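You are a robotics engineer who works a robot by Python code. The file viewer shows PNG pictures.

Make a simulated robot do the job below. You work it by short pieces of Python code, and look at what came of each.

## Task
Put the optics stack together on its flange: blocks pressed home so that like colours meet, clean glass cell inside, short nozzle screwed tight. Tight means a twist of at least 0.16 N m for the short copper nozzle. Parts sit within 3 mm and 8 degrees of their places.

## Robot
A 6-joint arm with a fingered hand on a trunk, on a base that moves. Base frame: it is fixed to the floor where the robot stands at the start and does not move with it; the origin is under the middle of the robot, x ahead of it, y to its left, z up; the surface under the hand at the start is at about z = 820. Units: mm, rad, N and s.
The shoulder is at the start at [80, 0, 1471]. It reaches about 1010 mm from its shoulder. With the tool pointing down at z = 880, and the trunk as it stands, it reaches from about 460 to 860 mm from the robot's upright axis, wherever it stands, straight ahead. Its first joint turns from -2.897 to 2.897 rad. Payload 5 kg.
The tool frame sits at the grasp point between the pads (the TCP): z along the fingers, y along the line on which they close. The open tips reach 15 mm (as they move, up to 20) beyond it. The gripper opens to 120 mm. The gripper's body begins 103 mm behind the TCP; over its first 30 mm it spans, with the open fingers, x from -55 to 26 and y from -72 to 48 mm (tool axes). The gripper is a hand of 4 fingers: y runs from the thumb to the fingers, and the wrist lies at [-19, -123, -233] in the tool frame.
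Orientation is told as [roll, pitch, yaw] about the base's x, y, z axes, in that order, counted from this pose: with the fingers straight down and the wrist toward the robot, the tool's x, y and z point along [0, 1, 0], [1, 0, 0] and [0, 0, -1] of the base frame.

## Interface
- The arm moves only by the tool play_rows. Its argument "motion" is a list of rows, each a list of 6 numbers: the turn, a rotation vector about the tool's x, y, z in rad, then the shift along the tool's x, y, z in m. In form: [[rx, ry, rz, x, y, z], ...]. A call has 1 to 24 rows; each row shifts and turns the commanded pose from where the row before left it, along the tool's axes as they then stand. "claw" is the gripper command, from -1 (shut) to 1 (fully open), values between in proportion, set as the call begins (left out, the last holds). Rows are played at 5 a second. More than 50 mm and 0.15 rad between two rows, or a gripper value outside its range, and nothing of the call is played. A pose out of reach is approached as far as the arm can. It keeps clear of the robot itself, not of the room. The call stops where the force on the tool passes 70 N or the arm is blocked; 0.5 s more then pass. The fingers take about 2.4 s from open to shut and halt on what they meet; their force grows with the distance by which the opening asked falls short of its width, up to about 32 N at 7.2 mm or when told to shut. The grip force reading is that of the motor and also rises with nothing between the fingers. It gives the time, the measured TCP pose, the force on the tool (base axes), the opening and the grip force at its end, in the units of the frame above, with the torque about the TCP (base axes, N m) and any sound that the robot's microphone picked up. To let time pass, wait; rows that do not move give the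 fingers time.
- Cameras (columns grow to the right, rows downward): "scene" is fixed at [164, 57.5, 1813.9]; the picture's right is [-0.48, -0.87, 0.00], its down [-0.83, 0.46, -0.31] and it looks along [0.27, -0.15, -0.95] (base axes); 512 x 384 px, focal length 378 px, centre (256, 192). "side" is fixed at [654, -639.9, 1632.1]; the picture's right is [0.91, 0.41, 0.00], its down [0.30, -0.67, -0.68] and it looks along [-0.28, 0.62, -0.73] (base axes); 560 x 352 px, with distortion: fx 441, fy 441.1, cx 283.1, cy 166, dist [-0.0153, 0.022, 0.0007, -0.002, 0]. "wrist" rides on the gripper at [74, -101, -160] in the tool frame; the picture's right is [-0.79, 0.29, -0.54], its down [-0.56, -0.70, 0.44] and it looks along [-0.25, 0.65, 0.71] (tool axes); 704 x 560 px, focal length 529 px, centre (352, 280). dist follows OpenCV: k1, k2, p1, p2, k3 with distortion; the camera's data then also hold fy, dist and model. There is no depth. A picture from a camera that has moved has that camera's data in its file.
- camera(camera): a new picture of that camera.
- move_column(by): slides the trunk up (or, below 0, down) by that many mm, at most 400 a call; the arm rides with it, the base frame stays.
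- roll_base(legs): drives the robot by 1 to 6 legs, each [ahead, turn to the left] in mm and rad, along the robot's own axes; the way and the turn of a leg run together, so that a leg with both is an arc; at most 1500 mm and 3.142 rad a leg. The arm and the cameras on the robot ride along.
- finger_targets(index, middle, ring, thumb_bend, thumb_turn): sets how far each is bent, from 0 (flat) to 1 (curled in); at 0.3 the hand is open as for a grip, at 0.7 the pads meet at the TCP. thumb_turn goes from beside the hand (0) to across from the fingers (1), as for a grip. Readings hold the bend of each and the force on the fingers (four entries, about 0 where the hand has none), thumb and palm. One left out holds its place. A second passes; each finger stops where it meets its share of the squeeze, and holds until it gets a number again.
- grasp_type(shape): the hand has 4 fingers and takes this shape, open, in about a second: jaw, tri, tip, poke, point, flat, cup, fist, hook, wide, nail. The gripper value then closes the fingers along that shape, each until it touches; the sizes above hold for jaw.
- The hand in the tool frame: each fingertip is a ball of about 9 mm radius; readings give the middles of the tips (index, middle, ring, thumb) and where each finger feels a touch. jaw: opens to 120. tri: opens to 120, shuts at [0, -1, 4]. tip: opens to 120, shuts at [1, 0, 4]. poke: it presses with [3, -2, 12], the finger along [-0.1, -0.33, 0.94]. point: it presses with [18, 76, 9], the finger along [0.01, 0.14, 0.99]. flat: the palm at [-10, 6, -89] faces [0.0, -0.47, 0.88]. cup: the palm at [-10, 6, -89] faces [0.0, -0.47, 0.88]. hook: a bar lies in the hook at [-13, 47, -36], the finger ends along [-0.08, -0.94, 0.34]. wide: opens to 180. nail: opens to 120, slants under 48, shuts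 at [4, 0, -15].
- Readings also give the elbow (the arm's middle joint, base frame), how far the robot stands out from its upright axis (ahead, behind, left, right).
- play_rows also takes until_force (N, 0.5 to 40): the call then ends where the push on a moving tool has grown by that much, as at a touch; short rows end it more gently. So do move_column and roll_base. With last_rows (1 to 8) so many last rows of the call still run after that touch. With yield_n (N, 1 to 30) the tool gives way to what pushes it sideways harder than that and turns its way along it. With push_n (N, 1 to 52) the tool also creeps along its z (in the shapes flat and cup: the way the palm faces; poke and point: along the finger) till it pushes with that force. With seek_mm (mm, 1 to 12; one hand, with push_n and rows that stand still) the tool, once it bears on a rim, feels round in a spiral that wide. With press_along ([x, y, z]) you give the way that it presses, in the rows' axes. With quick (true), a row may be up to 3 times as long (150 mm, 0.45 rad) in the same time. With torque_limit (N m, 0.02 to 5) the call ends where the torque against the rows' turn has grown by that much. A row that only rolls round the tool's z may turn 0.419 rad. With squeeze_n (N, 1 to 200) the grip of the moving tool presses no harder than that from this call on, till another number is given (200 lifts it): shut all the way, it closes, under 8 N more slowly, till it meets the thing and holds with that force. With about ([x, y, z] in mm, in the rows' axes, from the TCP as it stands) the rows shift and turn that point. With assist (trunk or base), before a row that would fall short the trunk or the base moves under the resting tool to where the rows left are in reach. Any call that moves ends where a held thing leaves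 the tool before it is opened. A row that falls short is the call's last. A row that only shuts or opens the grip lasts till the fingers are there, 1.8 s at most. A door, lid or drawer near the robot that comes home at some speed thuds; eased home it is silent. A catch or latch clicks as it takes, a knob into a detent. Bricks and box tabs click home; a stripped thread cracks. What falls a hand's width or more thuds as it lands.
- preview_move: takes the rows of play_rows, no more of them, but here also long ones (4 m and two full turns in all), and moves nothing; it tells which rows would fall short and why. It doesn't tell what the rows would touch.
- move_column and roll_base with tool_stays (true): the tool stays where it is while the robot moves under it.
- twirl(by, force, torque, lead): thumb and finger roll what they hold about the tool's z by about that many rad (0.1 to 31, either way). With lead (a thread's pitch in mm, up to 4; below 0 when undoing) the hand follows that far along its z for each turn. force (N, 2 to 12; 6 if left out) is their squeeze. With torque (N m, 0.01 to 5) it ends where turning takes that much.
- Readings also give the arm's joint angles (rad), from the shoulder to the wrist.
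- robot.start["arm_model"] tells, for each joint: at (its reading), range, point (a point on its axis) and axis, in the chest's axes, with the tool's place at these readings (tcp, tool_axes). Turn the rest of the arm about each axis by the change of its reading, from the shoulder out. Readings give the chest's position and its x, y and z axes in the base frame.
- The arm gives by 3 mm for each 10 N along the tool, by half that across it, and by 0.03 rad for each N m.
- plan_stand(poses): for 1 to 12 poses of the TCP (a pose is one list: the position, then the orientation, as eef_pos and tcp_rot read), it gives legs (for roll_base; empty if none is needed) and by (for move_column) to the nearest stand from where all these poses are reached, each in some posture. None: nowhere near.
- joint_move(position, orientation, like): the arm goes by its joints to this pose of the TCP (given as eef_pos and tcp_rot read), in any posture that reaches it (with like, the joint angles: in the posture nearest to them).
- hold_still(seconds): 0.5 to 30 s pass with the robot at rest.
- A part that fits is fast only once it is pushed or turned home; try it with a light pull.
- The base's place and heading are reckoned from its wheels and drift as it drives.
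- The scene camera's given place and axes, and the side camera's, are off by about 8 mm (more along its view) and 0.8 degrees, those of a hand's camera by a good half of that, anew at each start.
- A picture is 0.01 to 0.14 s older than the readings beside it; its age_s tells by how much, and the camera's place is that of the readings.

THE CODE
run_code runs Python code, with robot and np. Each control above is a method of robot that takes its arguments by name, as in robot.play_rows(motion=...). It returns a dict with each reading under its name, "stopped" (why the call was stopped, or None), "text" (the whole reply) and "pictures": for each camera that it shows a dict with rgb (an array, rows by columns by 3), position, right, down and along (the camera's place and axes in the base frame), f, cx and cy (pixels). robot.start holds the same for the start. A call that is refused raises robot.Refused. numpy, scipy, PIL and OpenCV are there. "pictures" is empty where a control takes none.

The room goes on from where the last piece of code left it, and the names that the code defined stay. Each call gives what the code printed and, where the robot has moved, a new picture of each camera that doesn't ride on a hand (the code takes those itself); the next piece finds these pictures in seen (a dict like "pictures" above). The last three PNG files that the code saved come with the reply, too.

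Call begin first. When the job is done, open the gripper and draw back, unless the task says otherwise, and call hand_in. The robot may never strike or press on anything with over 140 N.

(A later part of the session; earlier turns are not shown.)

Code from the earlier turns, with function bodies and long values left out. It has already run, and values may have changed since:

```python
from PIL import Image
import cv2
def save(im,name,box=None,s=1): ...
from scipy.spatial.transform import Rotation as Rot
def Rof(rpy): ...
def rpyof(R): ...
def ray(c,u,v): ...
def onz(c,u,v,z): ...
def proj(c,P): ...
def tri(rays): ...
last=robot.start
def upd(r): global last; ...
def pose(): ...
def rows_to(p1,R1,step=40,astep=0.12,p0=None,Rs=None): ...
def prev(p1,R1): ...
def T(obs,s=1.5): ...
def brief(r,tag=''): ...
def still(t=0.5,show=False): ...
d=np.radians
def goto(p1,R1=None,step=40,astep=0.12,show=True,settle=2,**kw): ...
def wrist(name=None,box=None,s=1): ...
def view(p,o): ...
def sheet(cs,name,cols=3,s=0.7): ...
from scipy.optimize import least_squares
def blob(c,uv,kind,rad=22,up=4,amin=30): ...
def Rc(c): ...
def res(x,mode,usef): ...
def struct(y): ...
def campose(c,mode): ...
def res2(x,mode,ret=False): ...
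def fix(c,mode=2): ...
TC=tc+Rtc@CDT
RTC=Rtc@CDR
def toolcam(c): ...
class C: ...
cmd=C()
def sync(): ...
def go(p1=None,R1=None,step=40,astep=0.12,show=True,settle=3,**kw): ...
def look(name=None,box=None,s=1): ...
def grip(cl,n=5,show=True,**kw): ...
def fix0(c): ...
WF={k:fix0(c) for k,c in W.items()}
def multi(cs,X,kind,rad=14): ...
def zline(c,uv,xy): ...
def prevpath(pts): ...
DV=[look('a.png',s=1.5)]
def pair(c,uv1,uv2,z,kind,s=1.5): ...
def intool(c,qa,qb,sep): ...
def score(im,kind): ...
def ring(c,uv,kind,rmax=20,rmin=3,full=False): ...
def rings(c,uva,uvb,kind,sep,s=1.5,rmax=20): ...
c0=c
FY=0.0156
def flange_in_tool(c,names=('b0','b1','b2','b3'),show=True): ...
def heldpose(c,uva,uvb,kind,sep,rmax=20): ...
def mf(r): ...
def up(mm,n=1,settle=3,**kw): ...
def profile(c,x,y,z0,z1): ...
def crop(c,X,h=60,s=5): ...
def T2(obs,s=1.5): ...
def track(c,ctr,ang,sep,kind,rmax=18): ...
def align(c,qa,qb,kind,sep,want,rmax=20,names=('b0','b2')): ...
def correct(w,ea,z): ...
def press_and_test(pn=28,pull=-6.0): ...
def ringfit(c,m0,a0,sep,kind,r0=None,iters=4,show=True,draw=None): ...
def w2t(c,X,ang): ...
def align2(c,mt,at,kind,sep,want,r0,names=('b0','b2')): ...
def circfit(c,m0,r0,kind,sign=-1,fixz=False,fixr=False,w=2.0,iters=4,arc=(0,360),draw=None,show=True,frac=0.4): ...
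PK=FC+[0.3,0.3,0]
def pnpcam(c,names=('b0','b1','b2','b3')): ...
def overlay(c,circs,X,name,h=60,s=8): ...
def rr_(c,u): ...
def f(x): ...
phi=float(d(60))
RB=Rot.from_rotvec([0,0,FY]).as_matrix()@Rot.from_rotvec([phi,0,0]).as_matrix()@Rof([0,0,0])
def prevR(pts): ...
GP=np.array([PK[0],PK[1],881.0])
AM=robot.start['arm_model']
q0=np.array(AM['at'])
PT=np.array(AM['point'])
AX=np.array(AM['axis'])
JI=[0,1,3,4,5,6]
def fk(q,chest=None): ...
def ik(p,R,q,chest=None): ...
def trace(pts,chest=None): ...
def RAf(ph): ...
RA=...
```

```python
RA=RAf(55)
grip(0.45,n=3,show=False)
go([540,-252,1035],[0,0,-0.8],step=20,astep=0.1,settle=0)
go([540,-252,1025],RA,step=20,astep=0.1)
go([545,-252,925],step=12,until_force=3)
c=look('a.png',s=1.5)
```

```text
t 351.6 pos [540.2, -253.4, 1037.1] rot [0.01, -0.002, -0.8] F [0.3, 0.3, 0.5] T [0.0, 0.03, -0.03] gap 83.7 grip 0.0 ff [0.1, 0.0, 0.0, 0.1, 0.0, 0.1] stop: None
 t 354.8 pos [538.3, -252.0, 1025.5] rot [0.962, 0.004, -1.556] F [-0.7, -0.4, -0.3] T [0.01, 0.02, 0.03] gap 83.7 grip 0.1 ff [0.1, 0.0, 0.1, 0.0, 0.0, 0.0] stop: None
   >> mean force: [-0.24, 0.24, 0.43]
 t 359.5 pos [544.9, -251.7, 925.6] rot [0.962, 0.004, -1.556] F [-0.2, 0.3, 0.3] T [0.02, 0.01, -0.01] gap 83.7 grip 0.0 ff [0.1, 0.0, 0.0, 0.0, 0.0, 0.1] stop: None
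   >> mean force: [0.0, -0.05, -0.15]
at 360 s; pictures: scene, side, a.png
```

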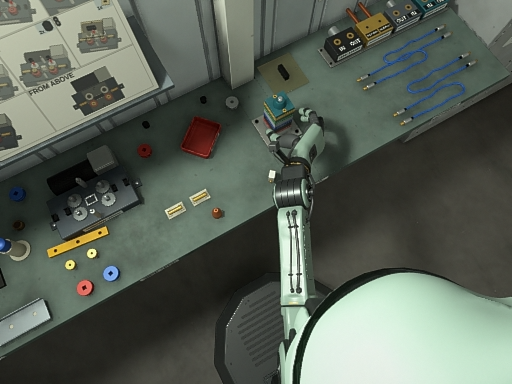

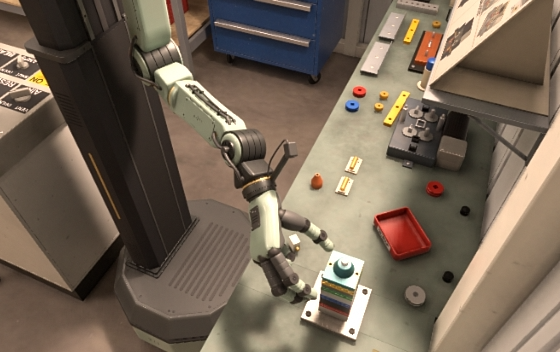

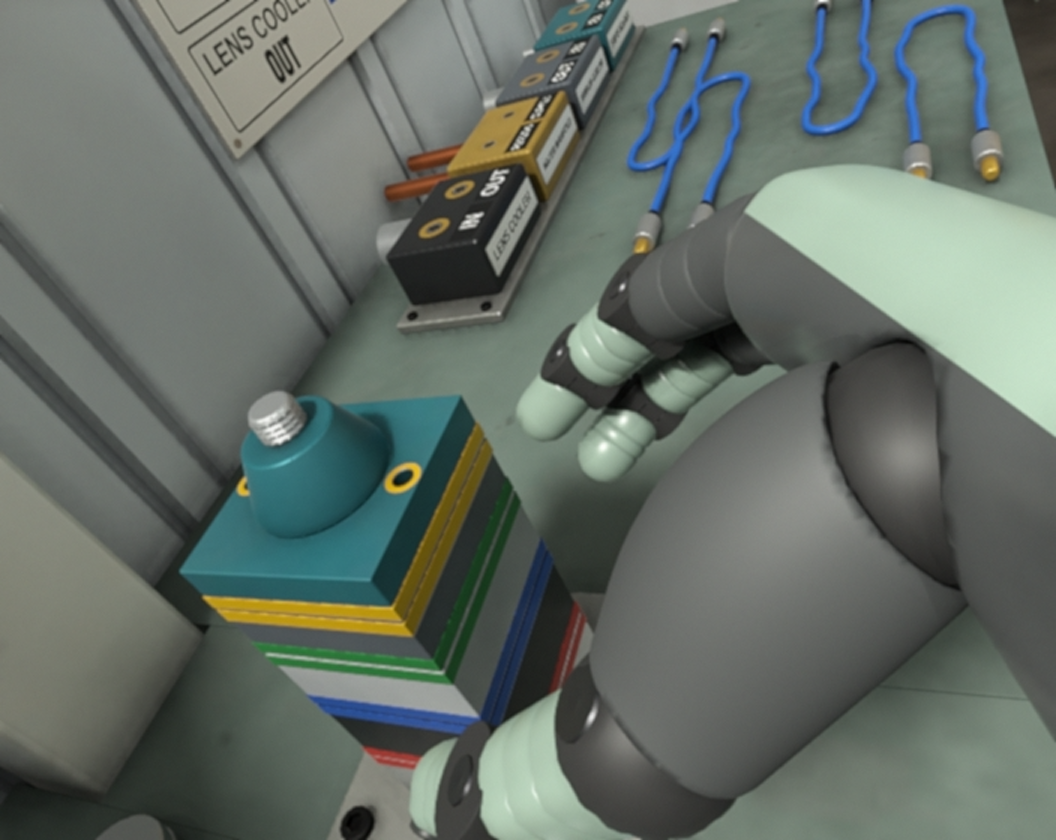

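```python
GT=np.array([PK[0],PK[1],880.0])-RA@np.array([0,0.7,4.5])
go([565,GT[1],895],step=8,until_force=3)
go(GT+[0,0,1],step=6,until_force=3)
c=look('a.png',s=1.5)
def drawstack(c,name,s=1.5):
    im=cv2.resize(c['rgb'],None,fx=s,fy=s,interpolation=cv2.INTER_CUBIC)
    Rz=Rot.from_rotvec([0,0,FY])
    for z in (862.4,897.4,924.6,946.3,961.3):
        for sx,sy in ((1,1),(-1,1),(-1,-1),(1,-1)):
            q=proj(c,np.r_[PK[:2],z]+Rz.apply([28.7*sx,28.7*sy,0]))*s;cv2.circle(im,(int(q[0]),int(q[1])),2,(255,0,255),-1)
    Image.fromarray(im).save(name)
drawstack(c,'a.png')
```

```text
t 362.2 pos [564.8, -252.8, 895.3] rot [0.962, 0.004, -1.556] F [0.1, -0.2, 0.8] T [-0.01, -0.03, 0.01] gap 83.7 grip 0.1 ff [0.0, 0.0, 0.0, 0.0, 0.1, 0.1] stop: None
   >> mean force: [0.17, 0.08, 0.06]
 t 364.0 pos [588.0, -252.7, 885.3] rot [0.962, 0.004, -1.556] F [0.6, -0.4, 0.7] T [-0.02, 0.0, 0.02] gap 83.7 grip 0.0 ff [0.0, 0.0, 0.1, 0.0, 0.1, 0.1] stop: None
   >> mean force: [0.22, -0.08, -0.28]
at 365 s; pictures: scene, side, a.png
```

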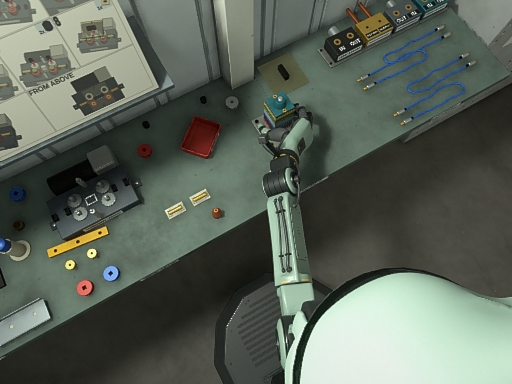

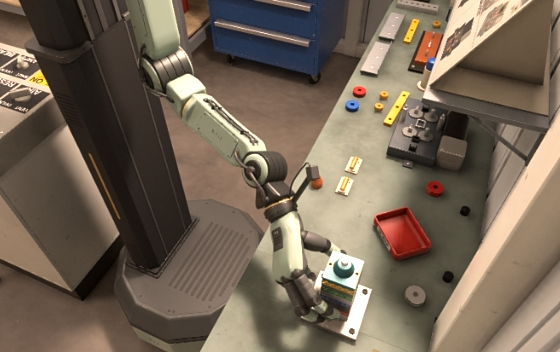

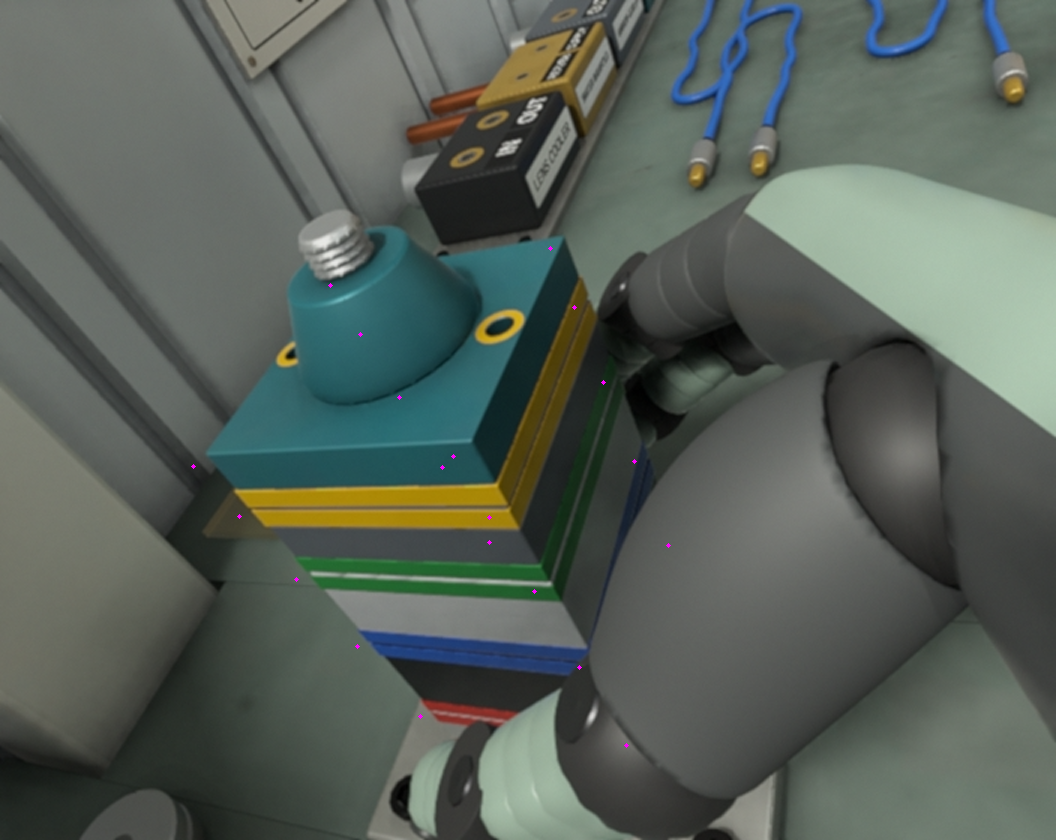

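```python
Rz=Rot.from_rotvec([0,0,FY])
def cor(sx,sy,z): return np.r_[PK[:2],z]+Rz.apply([28.7*sx,28.7*sy,0])
O=[((-1,1,961.3),(474,441)),((1,1,961.3),(208,454)),((-1,-1,961.3),(562,236)),((-1,1,946.3),(506,507)),((1,1,946.3),(249,508)),((-1,-1,946.3),(589,297)),((-1,1,924.6),(549,580)),((1,1,924.6),(311,572)),((1,1,897.4),(369,643)),((1,1,862.4),(431,711))]
def fitcam(c,O,s=1.5):
    Rm=np.array([c['right'],c['down'],c['along']]).T
    def mk(x):
        cc=dict(c);R=Rot.from_rotvec(x[3:]/1000).as_matrix()@Rm
        cc.update(position=c['position']+x[:3],right=R[:,0],down=R[:,1],along=R[:,2]);return cc
    def f(x): return np.r_[np.concatenate([proj(mk(x),cor(*a))-(np.array(b)+.5)/s for a,b in O])/1.0,x[3:]/5]
    so=least_squares(f,np.zeros(6));cc=mk(so.x);print(so.x,so.fun[:-3].round(1))
    Rt=np.array([cc['right'],cc['down'],cc['along']]).T@RTC.T;pt=cc['position']-Rt@TC
    print('TCP',pt,'rot err mrad',Rot.from_matrix(Rt@cmd.R.T).as_rotvec()*1000);return pt,Rt
pt,Rt=fitcam(c,O);print('target',GT)
```

```text
[ 3.56  2.07 -1.55 -2.16 -1.95 -4.38] [-1.6  0.9 -1.   1.2  1.9  0.6  0.8 -1.5  1.8 -0.5 -1.1 -0.2  1.1  0.8 -1.6 -0.  -0.4 -1.9  0.3  0.5]
TCP [ 591.81 -250.8   884.39] rot err mrad [ 1.06 -2.89 -4.9 ]
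target [ 588.61 -251.68  882.58]
at 365 s; pictures: none, as the robot has not moved
```

```python
go(cmd.p+[-2,-0.3,-0.5],step=2,show=False)
grip(0.03,n=4); r=grip(-1,n=6,squeeze_n=20)
r=go(cmd.p+[0,0,-9],step=0.8,until_force=8,settle=0)
still(0.6,True)
c=look('a.png',s=1.5)
```

```text
t 367.4 pos [585.9, -252.3, 883.5] rot [0.962, 0.004, -1.556] F [0.5, 0.6, -0.7] T [0.0, -0.02, 0.0] gap 60.9 grip 0.1 ff [0.0, 0.0, 0.1, 0.0, 0.0, 0.1] stop: None
   >> mean force: [0.06, -0.08, -0.23]
   tips [[11.4, 39.1, 3.4], [-11.1, 40.1, 4.8], [-32.1, -7.6, -64.9], [-0.3, -40.6, 3.1]]
 t 369.4 pos [585.9, -252.7, 883.4] rot [0.962, 0.004, -1.556] F [0.0, -1.8, 0.5] T [0.02, 0.03, 0.0] gap 52.4 grip 19.9 ff [9.1, 9.5, 0.1, 0.1, 17.2, 0.1] stop: None
   >> mean force: [0.14, -0.9, -0.09] | touch: [[11.1, 30.1, 5.4], [-10.8, 30.0, 4.5], -, [-0.1, -27.9, 2.7]]
   tips [[11.0, 36.4, 5.3], [-11.0, 35.9, 4.1], [-33.5, -5.9, -76.9], [0.6, -34.9, 2.8]]
 t 371.9 pos [585.6, -252.8, 883.0] rot [0.969, -0.001, -1.551] F [0.3, -1.5, 1.5] T [-0.03, -0.02, -0.01] gap 52.4 grip 19.9 ff [9.4, 9.5, 0.1, 0.1, 17.9, 0.0] stop: stopped in row 10: the force on the tool changed by as much as was asked; the commanded pose now lies on the row's line, as far along as the tool got
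   >> touch: [[11.5, 29.6, 5.3], [-10.6, 30.8, 3.6], -, [1.3, -28.4, 3.8]] | heard: snap | stopped in row 10: the force on the tool changed by as much as was asked; the commanded pose now lies on the row's line, as far along as the tool got
still t 373.0 pos [586.9, -252.5, 882.9] rot [0.963, 0.002, -1.556] F [1.0, 0.3, 3.7] T [-0.05, -0.03, 0.06] gap 52.4 grip 20.7 ff [9.2, 9.5, 0.1, 0.0, 18.2, 0.1] stop: None
   >> mean force: [0.29, -0.21, 3.17] | touch: [[11.2, 30.2, 5.4], [-10.6, 30.3, 3.8], -, [0.7, -27.9, 2.8]]
at 373 s; pictures: scene, side, a.png
```

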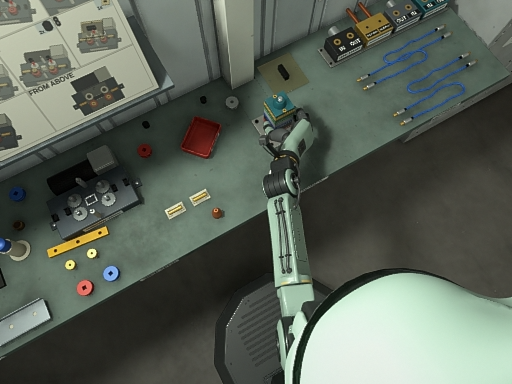

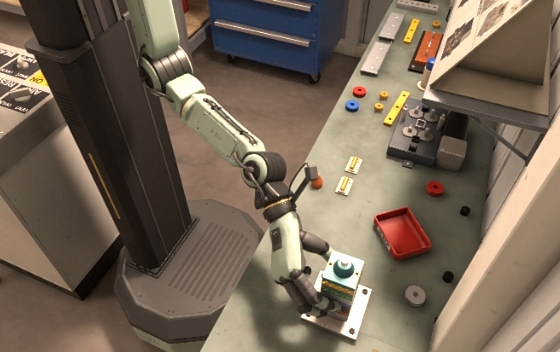

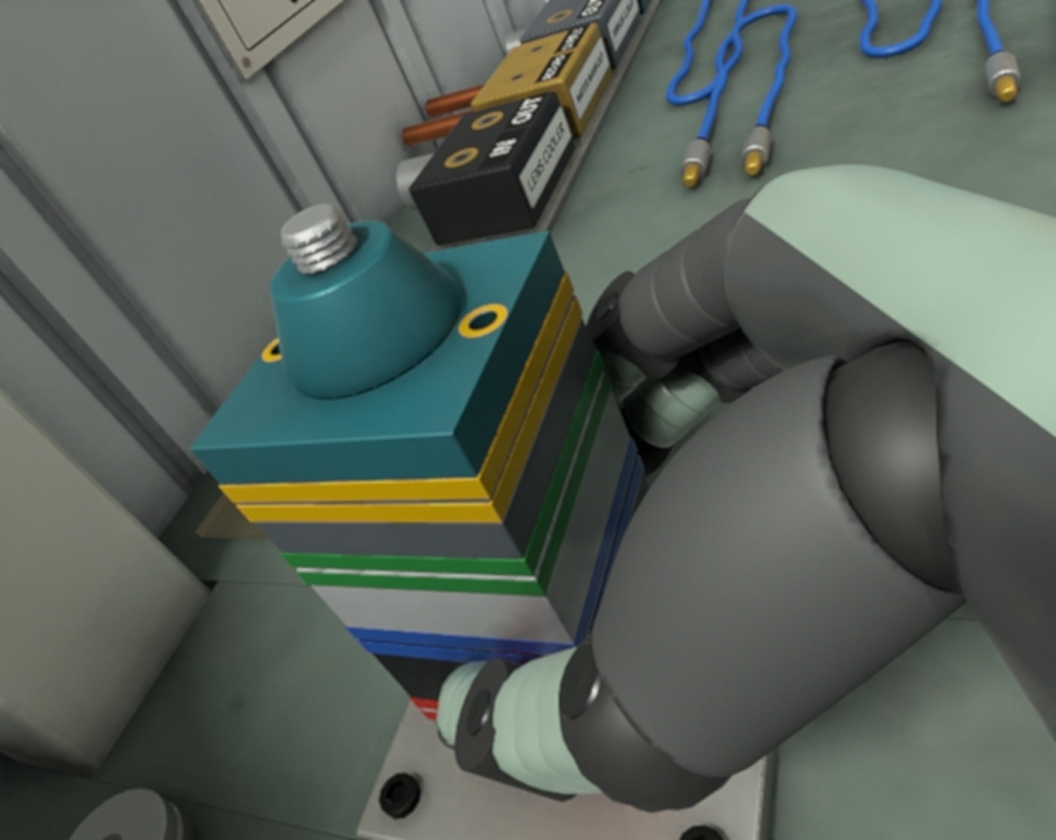

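```python
go(cmd.p+[0,0,1.2],step=2)
grip(0.45,n=5)
go([565,cmd.p[1],897],step=8,until_force=3)
go([545,-252,925],step=10,settle=0)
go([540,-252,1025],step=20,settle=0)
go([540,-252,1035],[0,0,-0.8],step=20,astep=0.1,settle=0)
Rp=Rof([0,0,FY])
go([591.5,-252.3,1020],Rp,step=20,astep=0.1)
grip(0.3,n=3,show=False)
go([591.5,-252.3,975],step=8,until_force=3)
c=look('a.png',(80,230,480,560),2.8)
m0,a0=w2t(c,np.r_[PK[:2],961.3],FY);w,ea=align2(c,m0,a0,'yellow',48.0,FY,4.77)
```

```text
t 374.3 pos [587.2, -252.5, 883.1] rot [0.962, 0.0, -1.562] F [1.4, 0.0, 1.4] T [-0.04, -0.03, -0.02] gap 52.4 grip 20.2 ff [9.1, 9.8, 0.1, 0.0, 19.1, 0.0] stop: None
   >> mean force: [1.26, -0.19, 1.84] | touch: [[11.5, 30.4, 3.1], [-11.6, 29.8, 4.7], -, [0.1, -28.3, 3.5]]
 t 376.7 pos [587.0, -252.5, 882.9] rot [0.962, 0.0, -1.562] F [0.2, 0.7, -0.1] T [-0.04, -0.02, 0.02] gap 85.3 grip 0.1 ff [0.0, 0.0, 0.0, 0.1, 0.1, 0.1] stop: None
   >> mean force: [0.19, -0.06, 0.37]
   tips [[12.1, 53.0, 5.7], [-10.9, 51.9, 4.5], [-32.7, -9.8, -65.1], [0.2, -53.5, 3.5]]
 t 378.5 pos [563.8, -251.8, 894.5] rot [0.962, 0.0, -1.562] F [0.2, -0.7, -0.8] T [0.06, 0.0, 0.0] gap 85.3 grip 0.1 ff [0.0, 0.1, 0.0, 0.0, 0.0, 0.0] stop: None
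   >> mean force: [-0.14, -0.01, 0.01]
 t 379.7 pos [543.8, -250.7, 924.6] rot [0.962, 0.0, -1.562] F [0.2, 0.4, 0.0] T [0.01, 0.0, -0.03] gap 85.3 grip 0.0 ff [0.0, 0.0, 0.1, 0.0, 0.1, 0.0] stop: None
 t 381.4 pos [538.8, -251.6, 1023.7] rot [0.96, 0.003, -1.56] F [-0.3, 0.1, -1.1] T [0.03, 0.05, 0.02] gap 85.4 grip 0.1 ff [0.0, 0.0, 0.0, 0.0, 0.0, 0.1] stop: None
 t 384.4 pos [539.7, -252.4, 1033.8] rot [-0.004, 0.001, -0.799] F [-0.6, 0.2, -1.2] T [0.02, 0.04, -0.03] gap 85.4 grip 0.0 ff [0.1, 0.1, 0.1, 0.0, 0.0, 0.0] stop: None
 t 386.9 pos [590.8, -251.3, 1018.5] rot [0.0, -0.003, 0.016] F [-0.5, 0.3, -0.4] T [0.0, -0.05, 0.02] gap 85.4 grip 0.1 ff [0.0, 0.1, 0.0, 0.0, 0.0, 0.0] stop: None
   >> mean force: [0.4, 0.27, -0.04]
 t 390.5 pos [590.7, -252.5, 972.7] rot [0.0, -0.003, 0.015] F [1.0, -0.2, 0.7] T [-0.01, 0.0, -0.01] gap 77.2 grip 0.0 ff [0.0, 0.1, 0.1, 0.1, 0.1, 0.0] stop: None
   >> mean force: [0.55, -0.07, -0.1]
ringfit [-0.54  1.99 11.  ] 89.76 r 4.77 n 26 60 mad 0.054
bolts ['b0', 'b2'] corr [ 0.13  0.06 -0.1   0.04 -0.07 -0.45] res [-0.  -0.   0.1  0. ] TCP [ 590.84 -252.17  972.61] rpy [-0.24 -2.26 16.16]
held top centre [ 592.87 -252.68  961.62] err xy [ 0.86 -0.06] err ang deg 0.27
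at 391 s; pictures: scene, side, a.png
```

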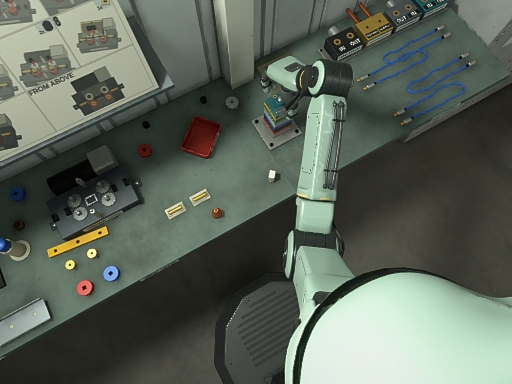

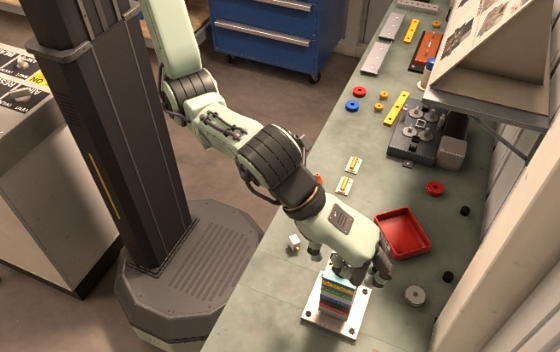

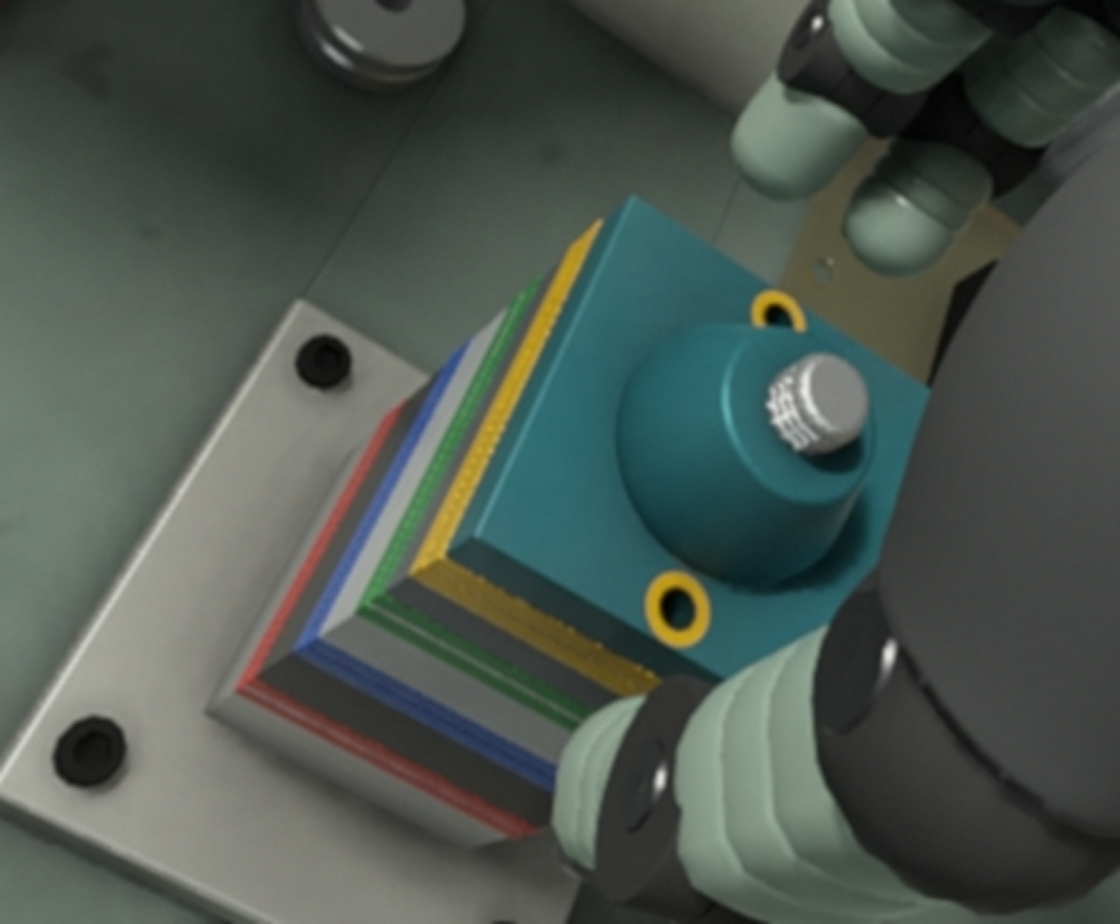

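```python
go(cmd.p+[0.7,-0.3,-13.5],step=4,until_force=3)
c=look();m0,a0=w2t(c,np.r_[PK[:2],961.6],FY);w,ea=align2(c,m0,a0,'yellow',48.0,FY,4.77)
grip(0.03,n=4); r=grip(-1,n=7,squeeze_n=16)
```

```text
t 392.6 pos [591.7, -252.1, 960.6] rot [0.0, -0.003, 0.015] F [0.8, 1.1, 0.3] T [0.0, 0.01, 0.01] gap 77.2 grip 0.1 ff [0.0, 0.0, 0.0, 0.0, 0.0, 0.0] stop: None
   >> mean force: [-0.32, 0.18, -0.04]
ringfit [-0.67  1.61 -1.49] 89.65 r 4.77 n 20 60 mad 0.039
bolts ['b0', 'b2'] corr [ 0.37  0.31 -0.77  0.19  0.08 -0.22] res [-0.  -0.1  0.   0.1] TCP [ 591.48 -252.29  959.61] rpy [-0.14 -2.6  15.32]
held top centre [ 593.09 -252.93  961.11] err xy [ 1.09 -0.31] err ang deg 0.34
 t 394.7 pos [591.7, -252.1, 960.6] rot [0.0, -0.003, 0.015] F [0.6, 0.1, 0.4] T [-0.05, 0.02, 0.01] gap 61.6 grip 0.0 ff [0.0, 0.0, 0.0, 0.0, 0.0, 0.1] stop: None
   >> mean force: [0.02, 0.08, 0.0]
   tips [[11.5, 39.3, 5.0], [-10.6, 39.7, 5.2], [-33.3, -8.4, -65.3], [0.1, -41.1, 3.8]]
 t 396.5 pos [591.9, -252.0, 960.5] rot [0.0, -0.003, 0.015] F [0.2, 1.0, -1.8] T [0.0, -0.01, 0.01] gap 51.2 grip 16.0 ff [7.4, 7.6, 0.1, 0.0, 14.8, 0.0] stop: None
   >> mean force: [0.24, 0.39, -0.06] | touch: [[11.7, 27.7, 5.3], [-11.8, 28.6, 5.3], -, [-0.6, -29.6, 3.0]]
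   tips [[10.7, 35.1, 5.4], [-12.1, 35.2, 5.3], [-33.2, -6.7, -76.8], [0.1, -36.9, 3.5]]
at 397 s; pictures: scene, side
```

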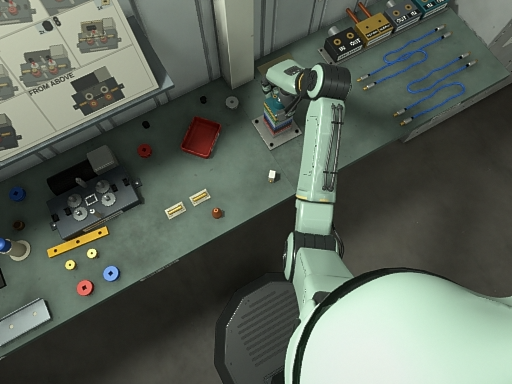

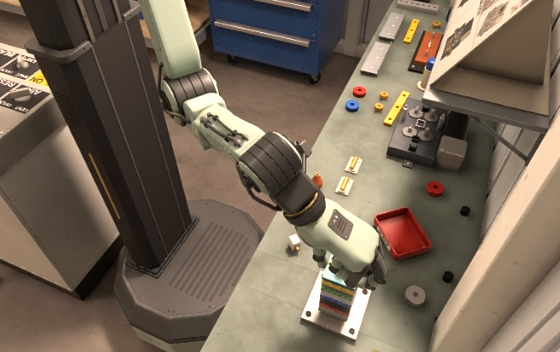

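```python
r=go(cmd.p+[0,0,-8],step=0.8,until_force=7,settle=0)
still(0.6,True)
c=look('a.png',(80,230,480,560),2.8)
```

```text
t 398.5 pos [591.7, -251.9, 959.9] rot [0.0, -0.003, 0.015] F [0.7, 0.2, 1.0] T [0.0, -0.01, 0.01] gap 50.9 grip 16.0 ff [7.7, 7.9, 0.0, 0.1, 15.4, 0.0] stop: stopped in row 7: the force on the tool changed by as much as was asked; the commanded pose now lies on the row's line, as far along as the tool got
   >> touch: [[11.0, 27.5, 5.2], [-11.8, 27.7, 4.6], -, [-0.1, -30.4, 2.4]] | heard: snap | stopped in row 7: the force on the tool changed by as much as was asked; the commanded pose now lies on the row's line, as far along as the tool got
still t 399.6 pos [591.7, -251.9, 959.8] rot [0.0, -0.003, 0.015] F [1.0, 0.4, 1.7] T [-0.03, -0.02, -0.02] gap 50.9 grip 15.8 ff [7.7, 7.8, 0.0, 0.1, 15.6, 0.1] stop: None
   >> mean force: [0.52, 0.7, 1.87] | touch: [[10.4, 28.0, 5.1], [-12.2, 27.7, 4.8], -, [0.0, -29.9, 2.5]]
at 400 s; pictures: scene, side, a.png
```

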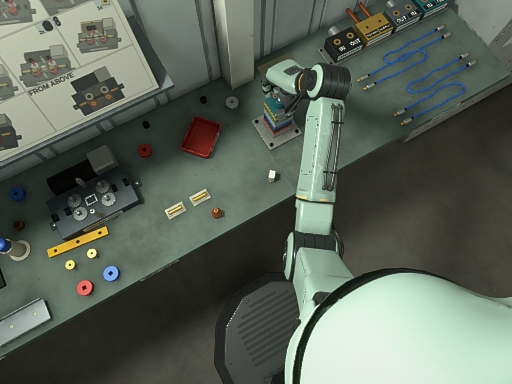

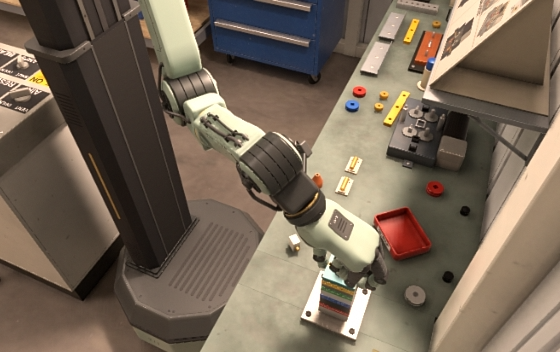

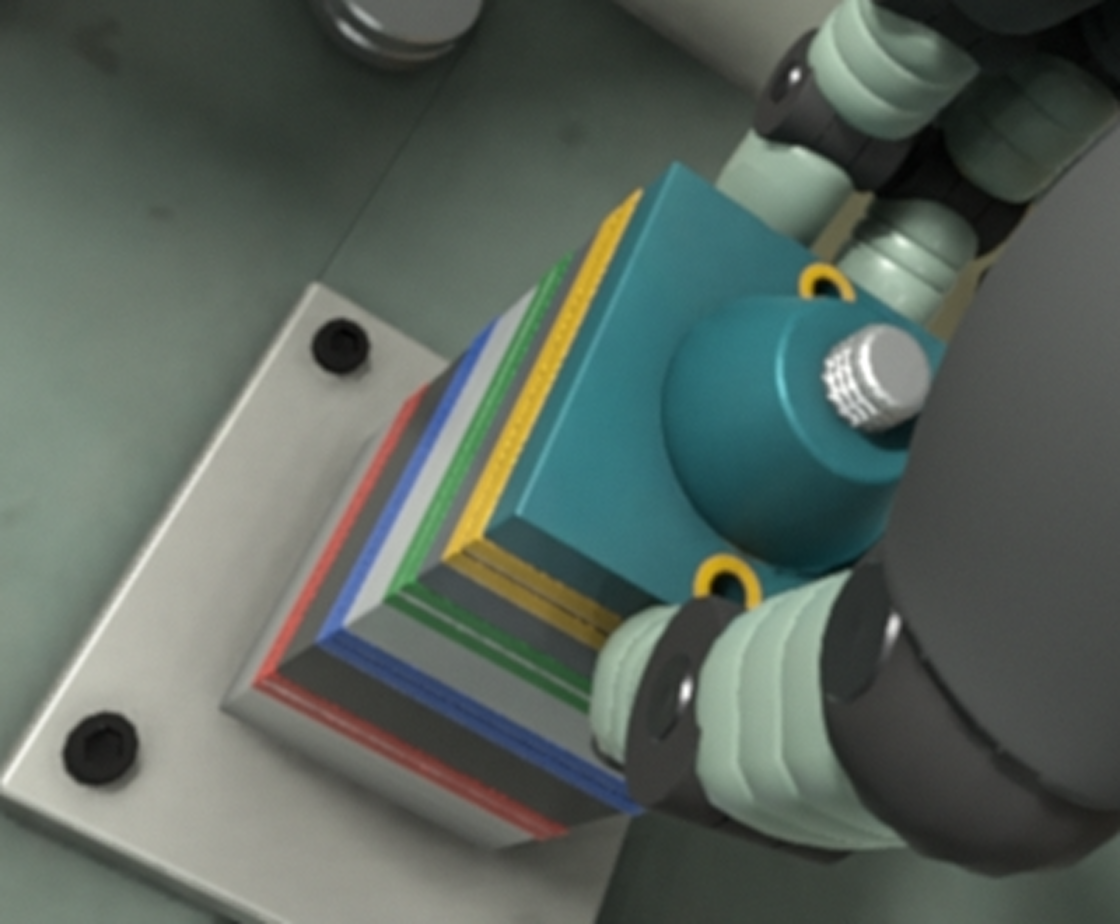

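```python
tot=0
for i in range(9):
    r=up(1.0);tot+=1
    if mf(r)[2]<-6.8 or np.linalg.norm(mf(r)[:2])>2.2 or 'heard' in r['text']: break
c=fix(wrist('a.png',(80,230,480,560),2.8));pt,Rt=flange_in_tool(c,('b0','b2'))
r=up(mf(r)[2]*0.55,3)
```

```text
up 1.0 [591.8, -251.9, 959.9] [0.25, -0.09, 0.45] None []
up 1.0 [591.8, -251.9, 960.1] [0.03, 0.4, -1.62] None []
up 1.0 [591.8, -251.9, 960.3] [-0.4, 0.65, -4.18] None []
up 1.0 [592.1, -250.6, 959.7] [-1.36, 0.71, -6.65] None []
up 1.0 [592.1, -250.6, 959.7] [-1.59, 0.82, -7.64] None []
bolts ['b0', 'b2'] corr [ 0.21 -0.75  0.28 -0.4  -0.19 -0.22] res [-0.  0.  0. -0.] TCP [ 592.45 -252.13  960.23] rpy [ 0.37 -1.21 14.54]
up -4.202 [593.0, -252.8, 960.0] [-1.1, 1.94, 0.15] None []
at 406 s; pictures: scene, side, a.png
```

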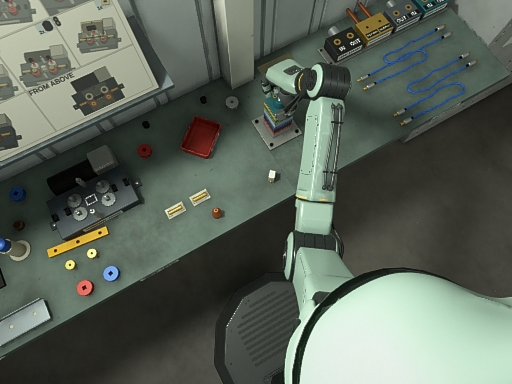

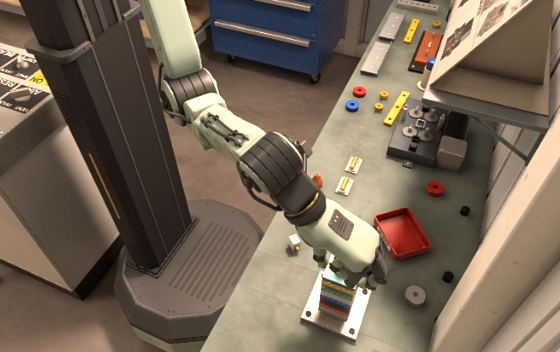

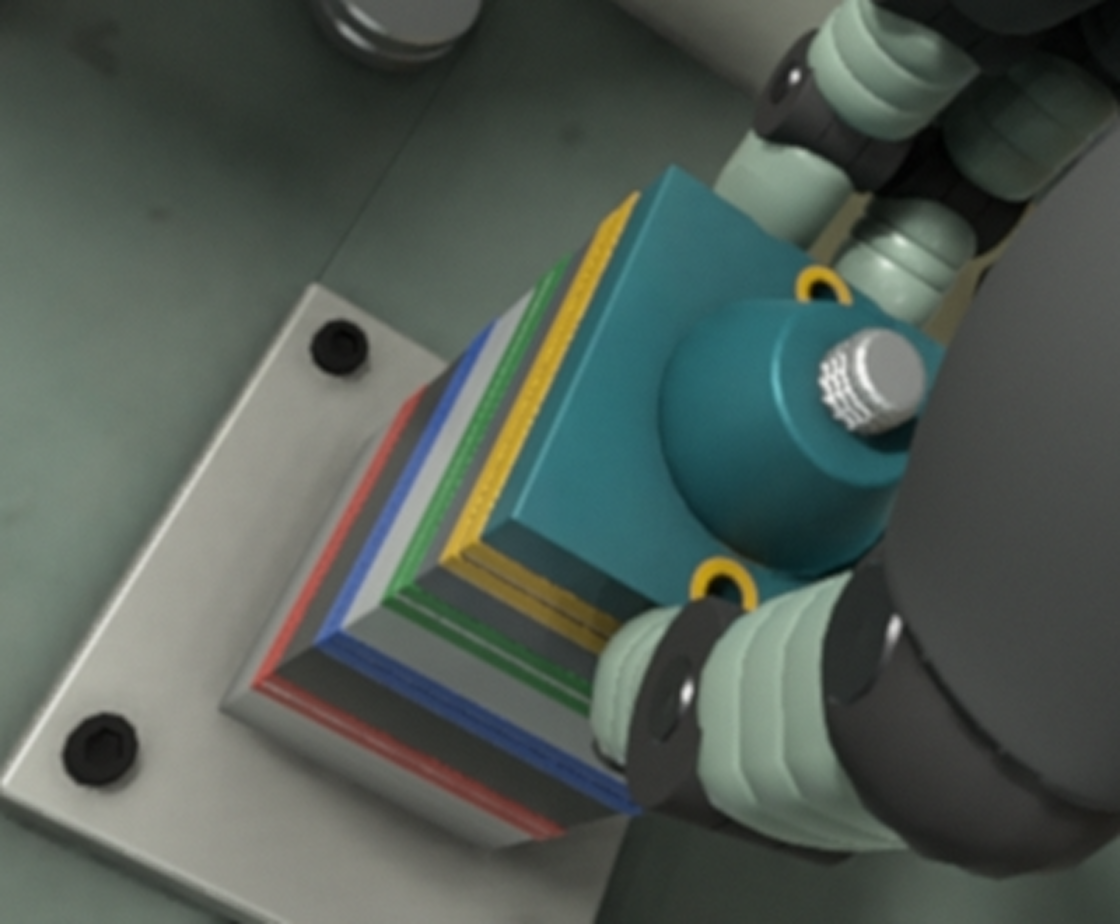

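```python
grip(0.3,n=5);sync()
go(cmd.p+[0,0,55],step=8)
c=look();cS=pnpcam(c,('b0','b2'))
go([520,-290,1020],[0,0,0],step=20)
go([520,-310,960],[0,-0.55,0.0],step=15,astep=0.08)
c=look('a.png',s=1.5);cS2=pnpcam(c,('b0','b1'))
ims=[]
for cc in (cS,cS2):
    X=np.r_[PK[:2],0]
    ims.append(overlay(cc,[(X+[0,0,961.3],18.5,(255,0,0)),(X+[0,0,980],11.5,(255,0,0)),(X+[0,0,987],5.5,(255,0,255))],X+[0,0,975],None,55,8))
sheet(ims,'b.png',2,1)
```

```text
t 408.0 pos [592.6, -253.3, 959.5] rot [0.0, -0.003, 0.015] F [-0.4, -0.3, 0.1] T [-0.01, -0.02, -0.03] gap 78.9 grip 0.1 ff [0.1, 0.0, 0.0, 0.0, 0.0, 0.1] stop: None
   >> mean force: [0.09, 0.57, -0.07]
   tips [[10.9, 47.6, 5.7], [-11.2, 47.8, 5.3], [-33.1, -8.9, -65.4], [-0.4, -49.1, 3.7]]
 t 410.6 pos [592.8, -252.5, 1014.0] rot [0.0, -0.003, 0.015] F [0.2, -0.7, 0.3] T [0.0, 0.01, 0.04] gap 78.9 grip 0.1 ff [0.0, 0.0, 0.0, 0.0, 0.1, 0.1] stop: None
   >> mean force: [-0.02, 0.05, -0.18]
bolts ['b0', 'b2'] corr [-0.01 -0.64  0.05 -0.39 -0.   -0.11] res [0. 0. 0. 0.] TCP [ 592.89 -252.9  1013.82] rpy [-0.32 -2.83 15.45]
 t 412.8 pos [519.9, -291.6, 1020.6] rot [0.002, 0.0, 0.0] F [0.5, -0.4, -0.5] T [-0.01, 0.01, 0.0] gap 78.7 grip 0.2 ff [0.0, 0.0, 0.1, 0.0, 0.1, 0.0] stop: None
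   >> mean force: [-0.74, 0.13, -0.03]
 t 414.9 pos [518.3, -311.3, 960.0] rot [0.004, -0.546, 0.001] F [-0.5, -0.6, -0.2] T [0.0, 0.0, 0.01] gap 78.2 grip 0.1 ff [0.0, 0.1, 0.0, 0.0, 0.0, 0.0] stop: None
   >> mean force: [-0.12, -0.03, -0.32]
bolts ['b1'] corr [ 0.85  0.76  0.61  0.22 -0.54  0.36] res [-0. -0.] TCP [ 519.1  -310.32  960.89] rpy [   3.07 -546.32    1.48]
at 415 s; pictures: scene, side, a.png, b.png
```

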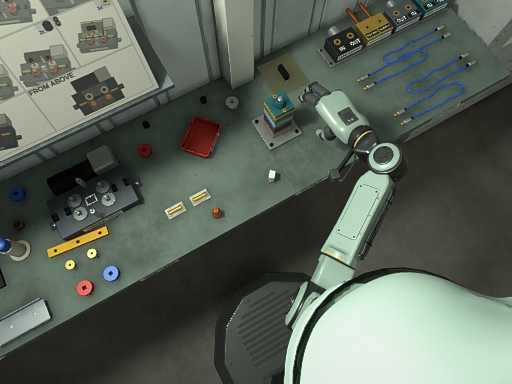

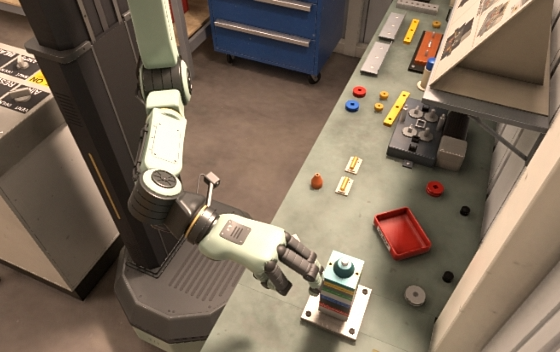

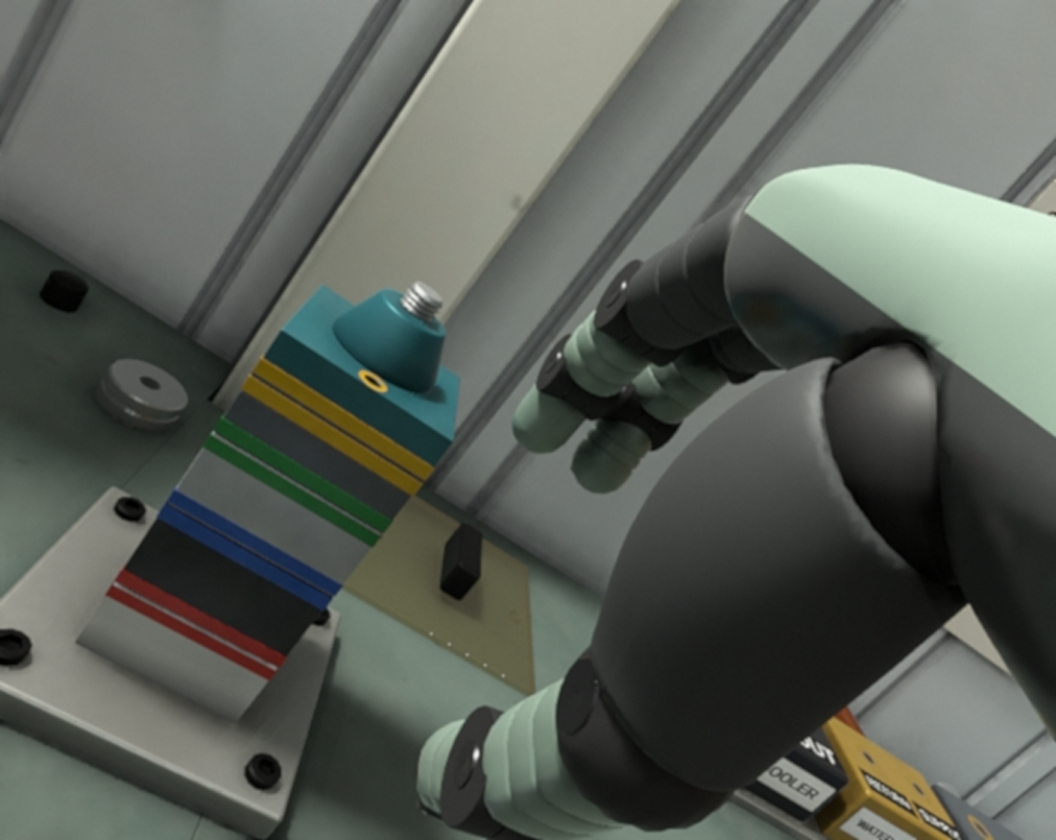

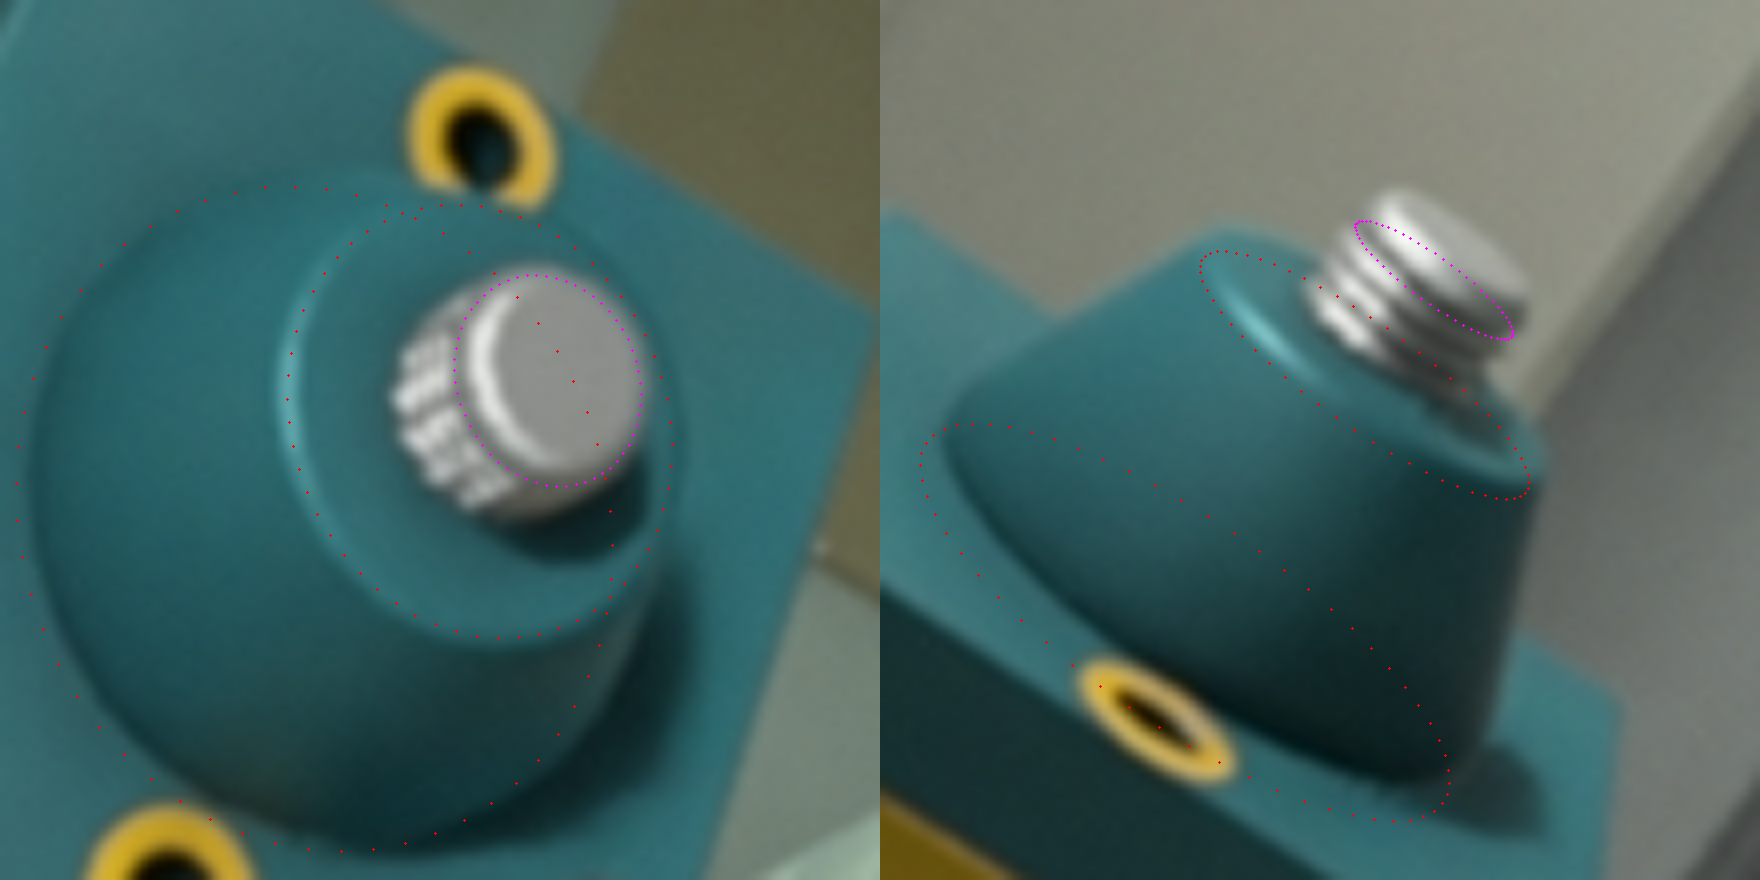

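```python
go([510,-290,1020],[0,0,0],step=20,astep=0.1,settle=0)
go([500,-100,980],[0,0,0.3],step=30,settle=0)
print(prevpath([([440,-60,910],[0,0,0.8]),([445,20,900],[0,0,0.8]),([445,20,835],[0,0,0.8])]))
go([440,-60,910],[0,0,0.8],step=25);NV=[look('a.png',s=1.5)]
NT,e=T2([(WF['d'],115,418),(WF['e'],368,817),(DV[1],194,193),(c0,319,128)]);print(NT,e)
go([430,-70,875],[0,-0.45,0.9],step=10,astep=0.07);NV.append(look('b.png',s=1.5))
```

```text
t 417.0 pos [508.5, -288.8, 1021.7] rot [-0.002, 0.004, 0.0] F [-1.1, 0.3, 0.5] T [0.0, 0.03, -0.02] gap 78.2 grip 0.1 ff [0.0, 0.0, 0.0, 0.0, 0.1, 0.0] stop: None
 t 418.9 pos [499.9, -97.7, 981.7] rot [-0.007, 0.003, 0.3] F [-0.4, -0.4, -0.9] T [-0.02, 0.02, -0.01] gap 78.2 grip 0.0 ff [0.1, 0.0, 0.0, 0.0, 0.0, 0.1] stop: None
(4, 'every row is in reach')
 t 420.6 pos [438.9, -59.8, 910.1] rot [0.001, -0.004, 0.798] F [-0.2, 0.0, -0.4] T [0.03, -0.02, 0.01] gap 78.2 grip 0.1 ff [0.0, 0.0, 0.1, 0.0, 0.1, 0.0] stop: None
   >> mean force: [-0.19, 0.38, -0.11]
[443.53  20.16 861.55] [1.52, 1.2, 0.71, 1.3]
 t 423.2 pos [429.6, -70.2, 875.1] rot [0.0, -0.45, 0.9] F [-1.1, 0.1, 0.2] T [0.03, 0.01, 0.03] gap 78.2 grip 0.0 ff [0.0, 0.0, 0.1, 0.1, 0.0, 0.0] stop: None
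   >> mean force: [-0.48, -0.49, -0.03]
at 424 s; pictures: scene, side, a.png, b.png
```

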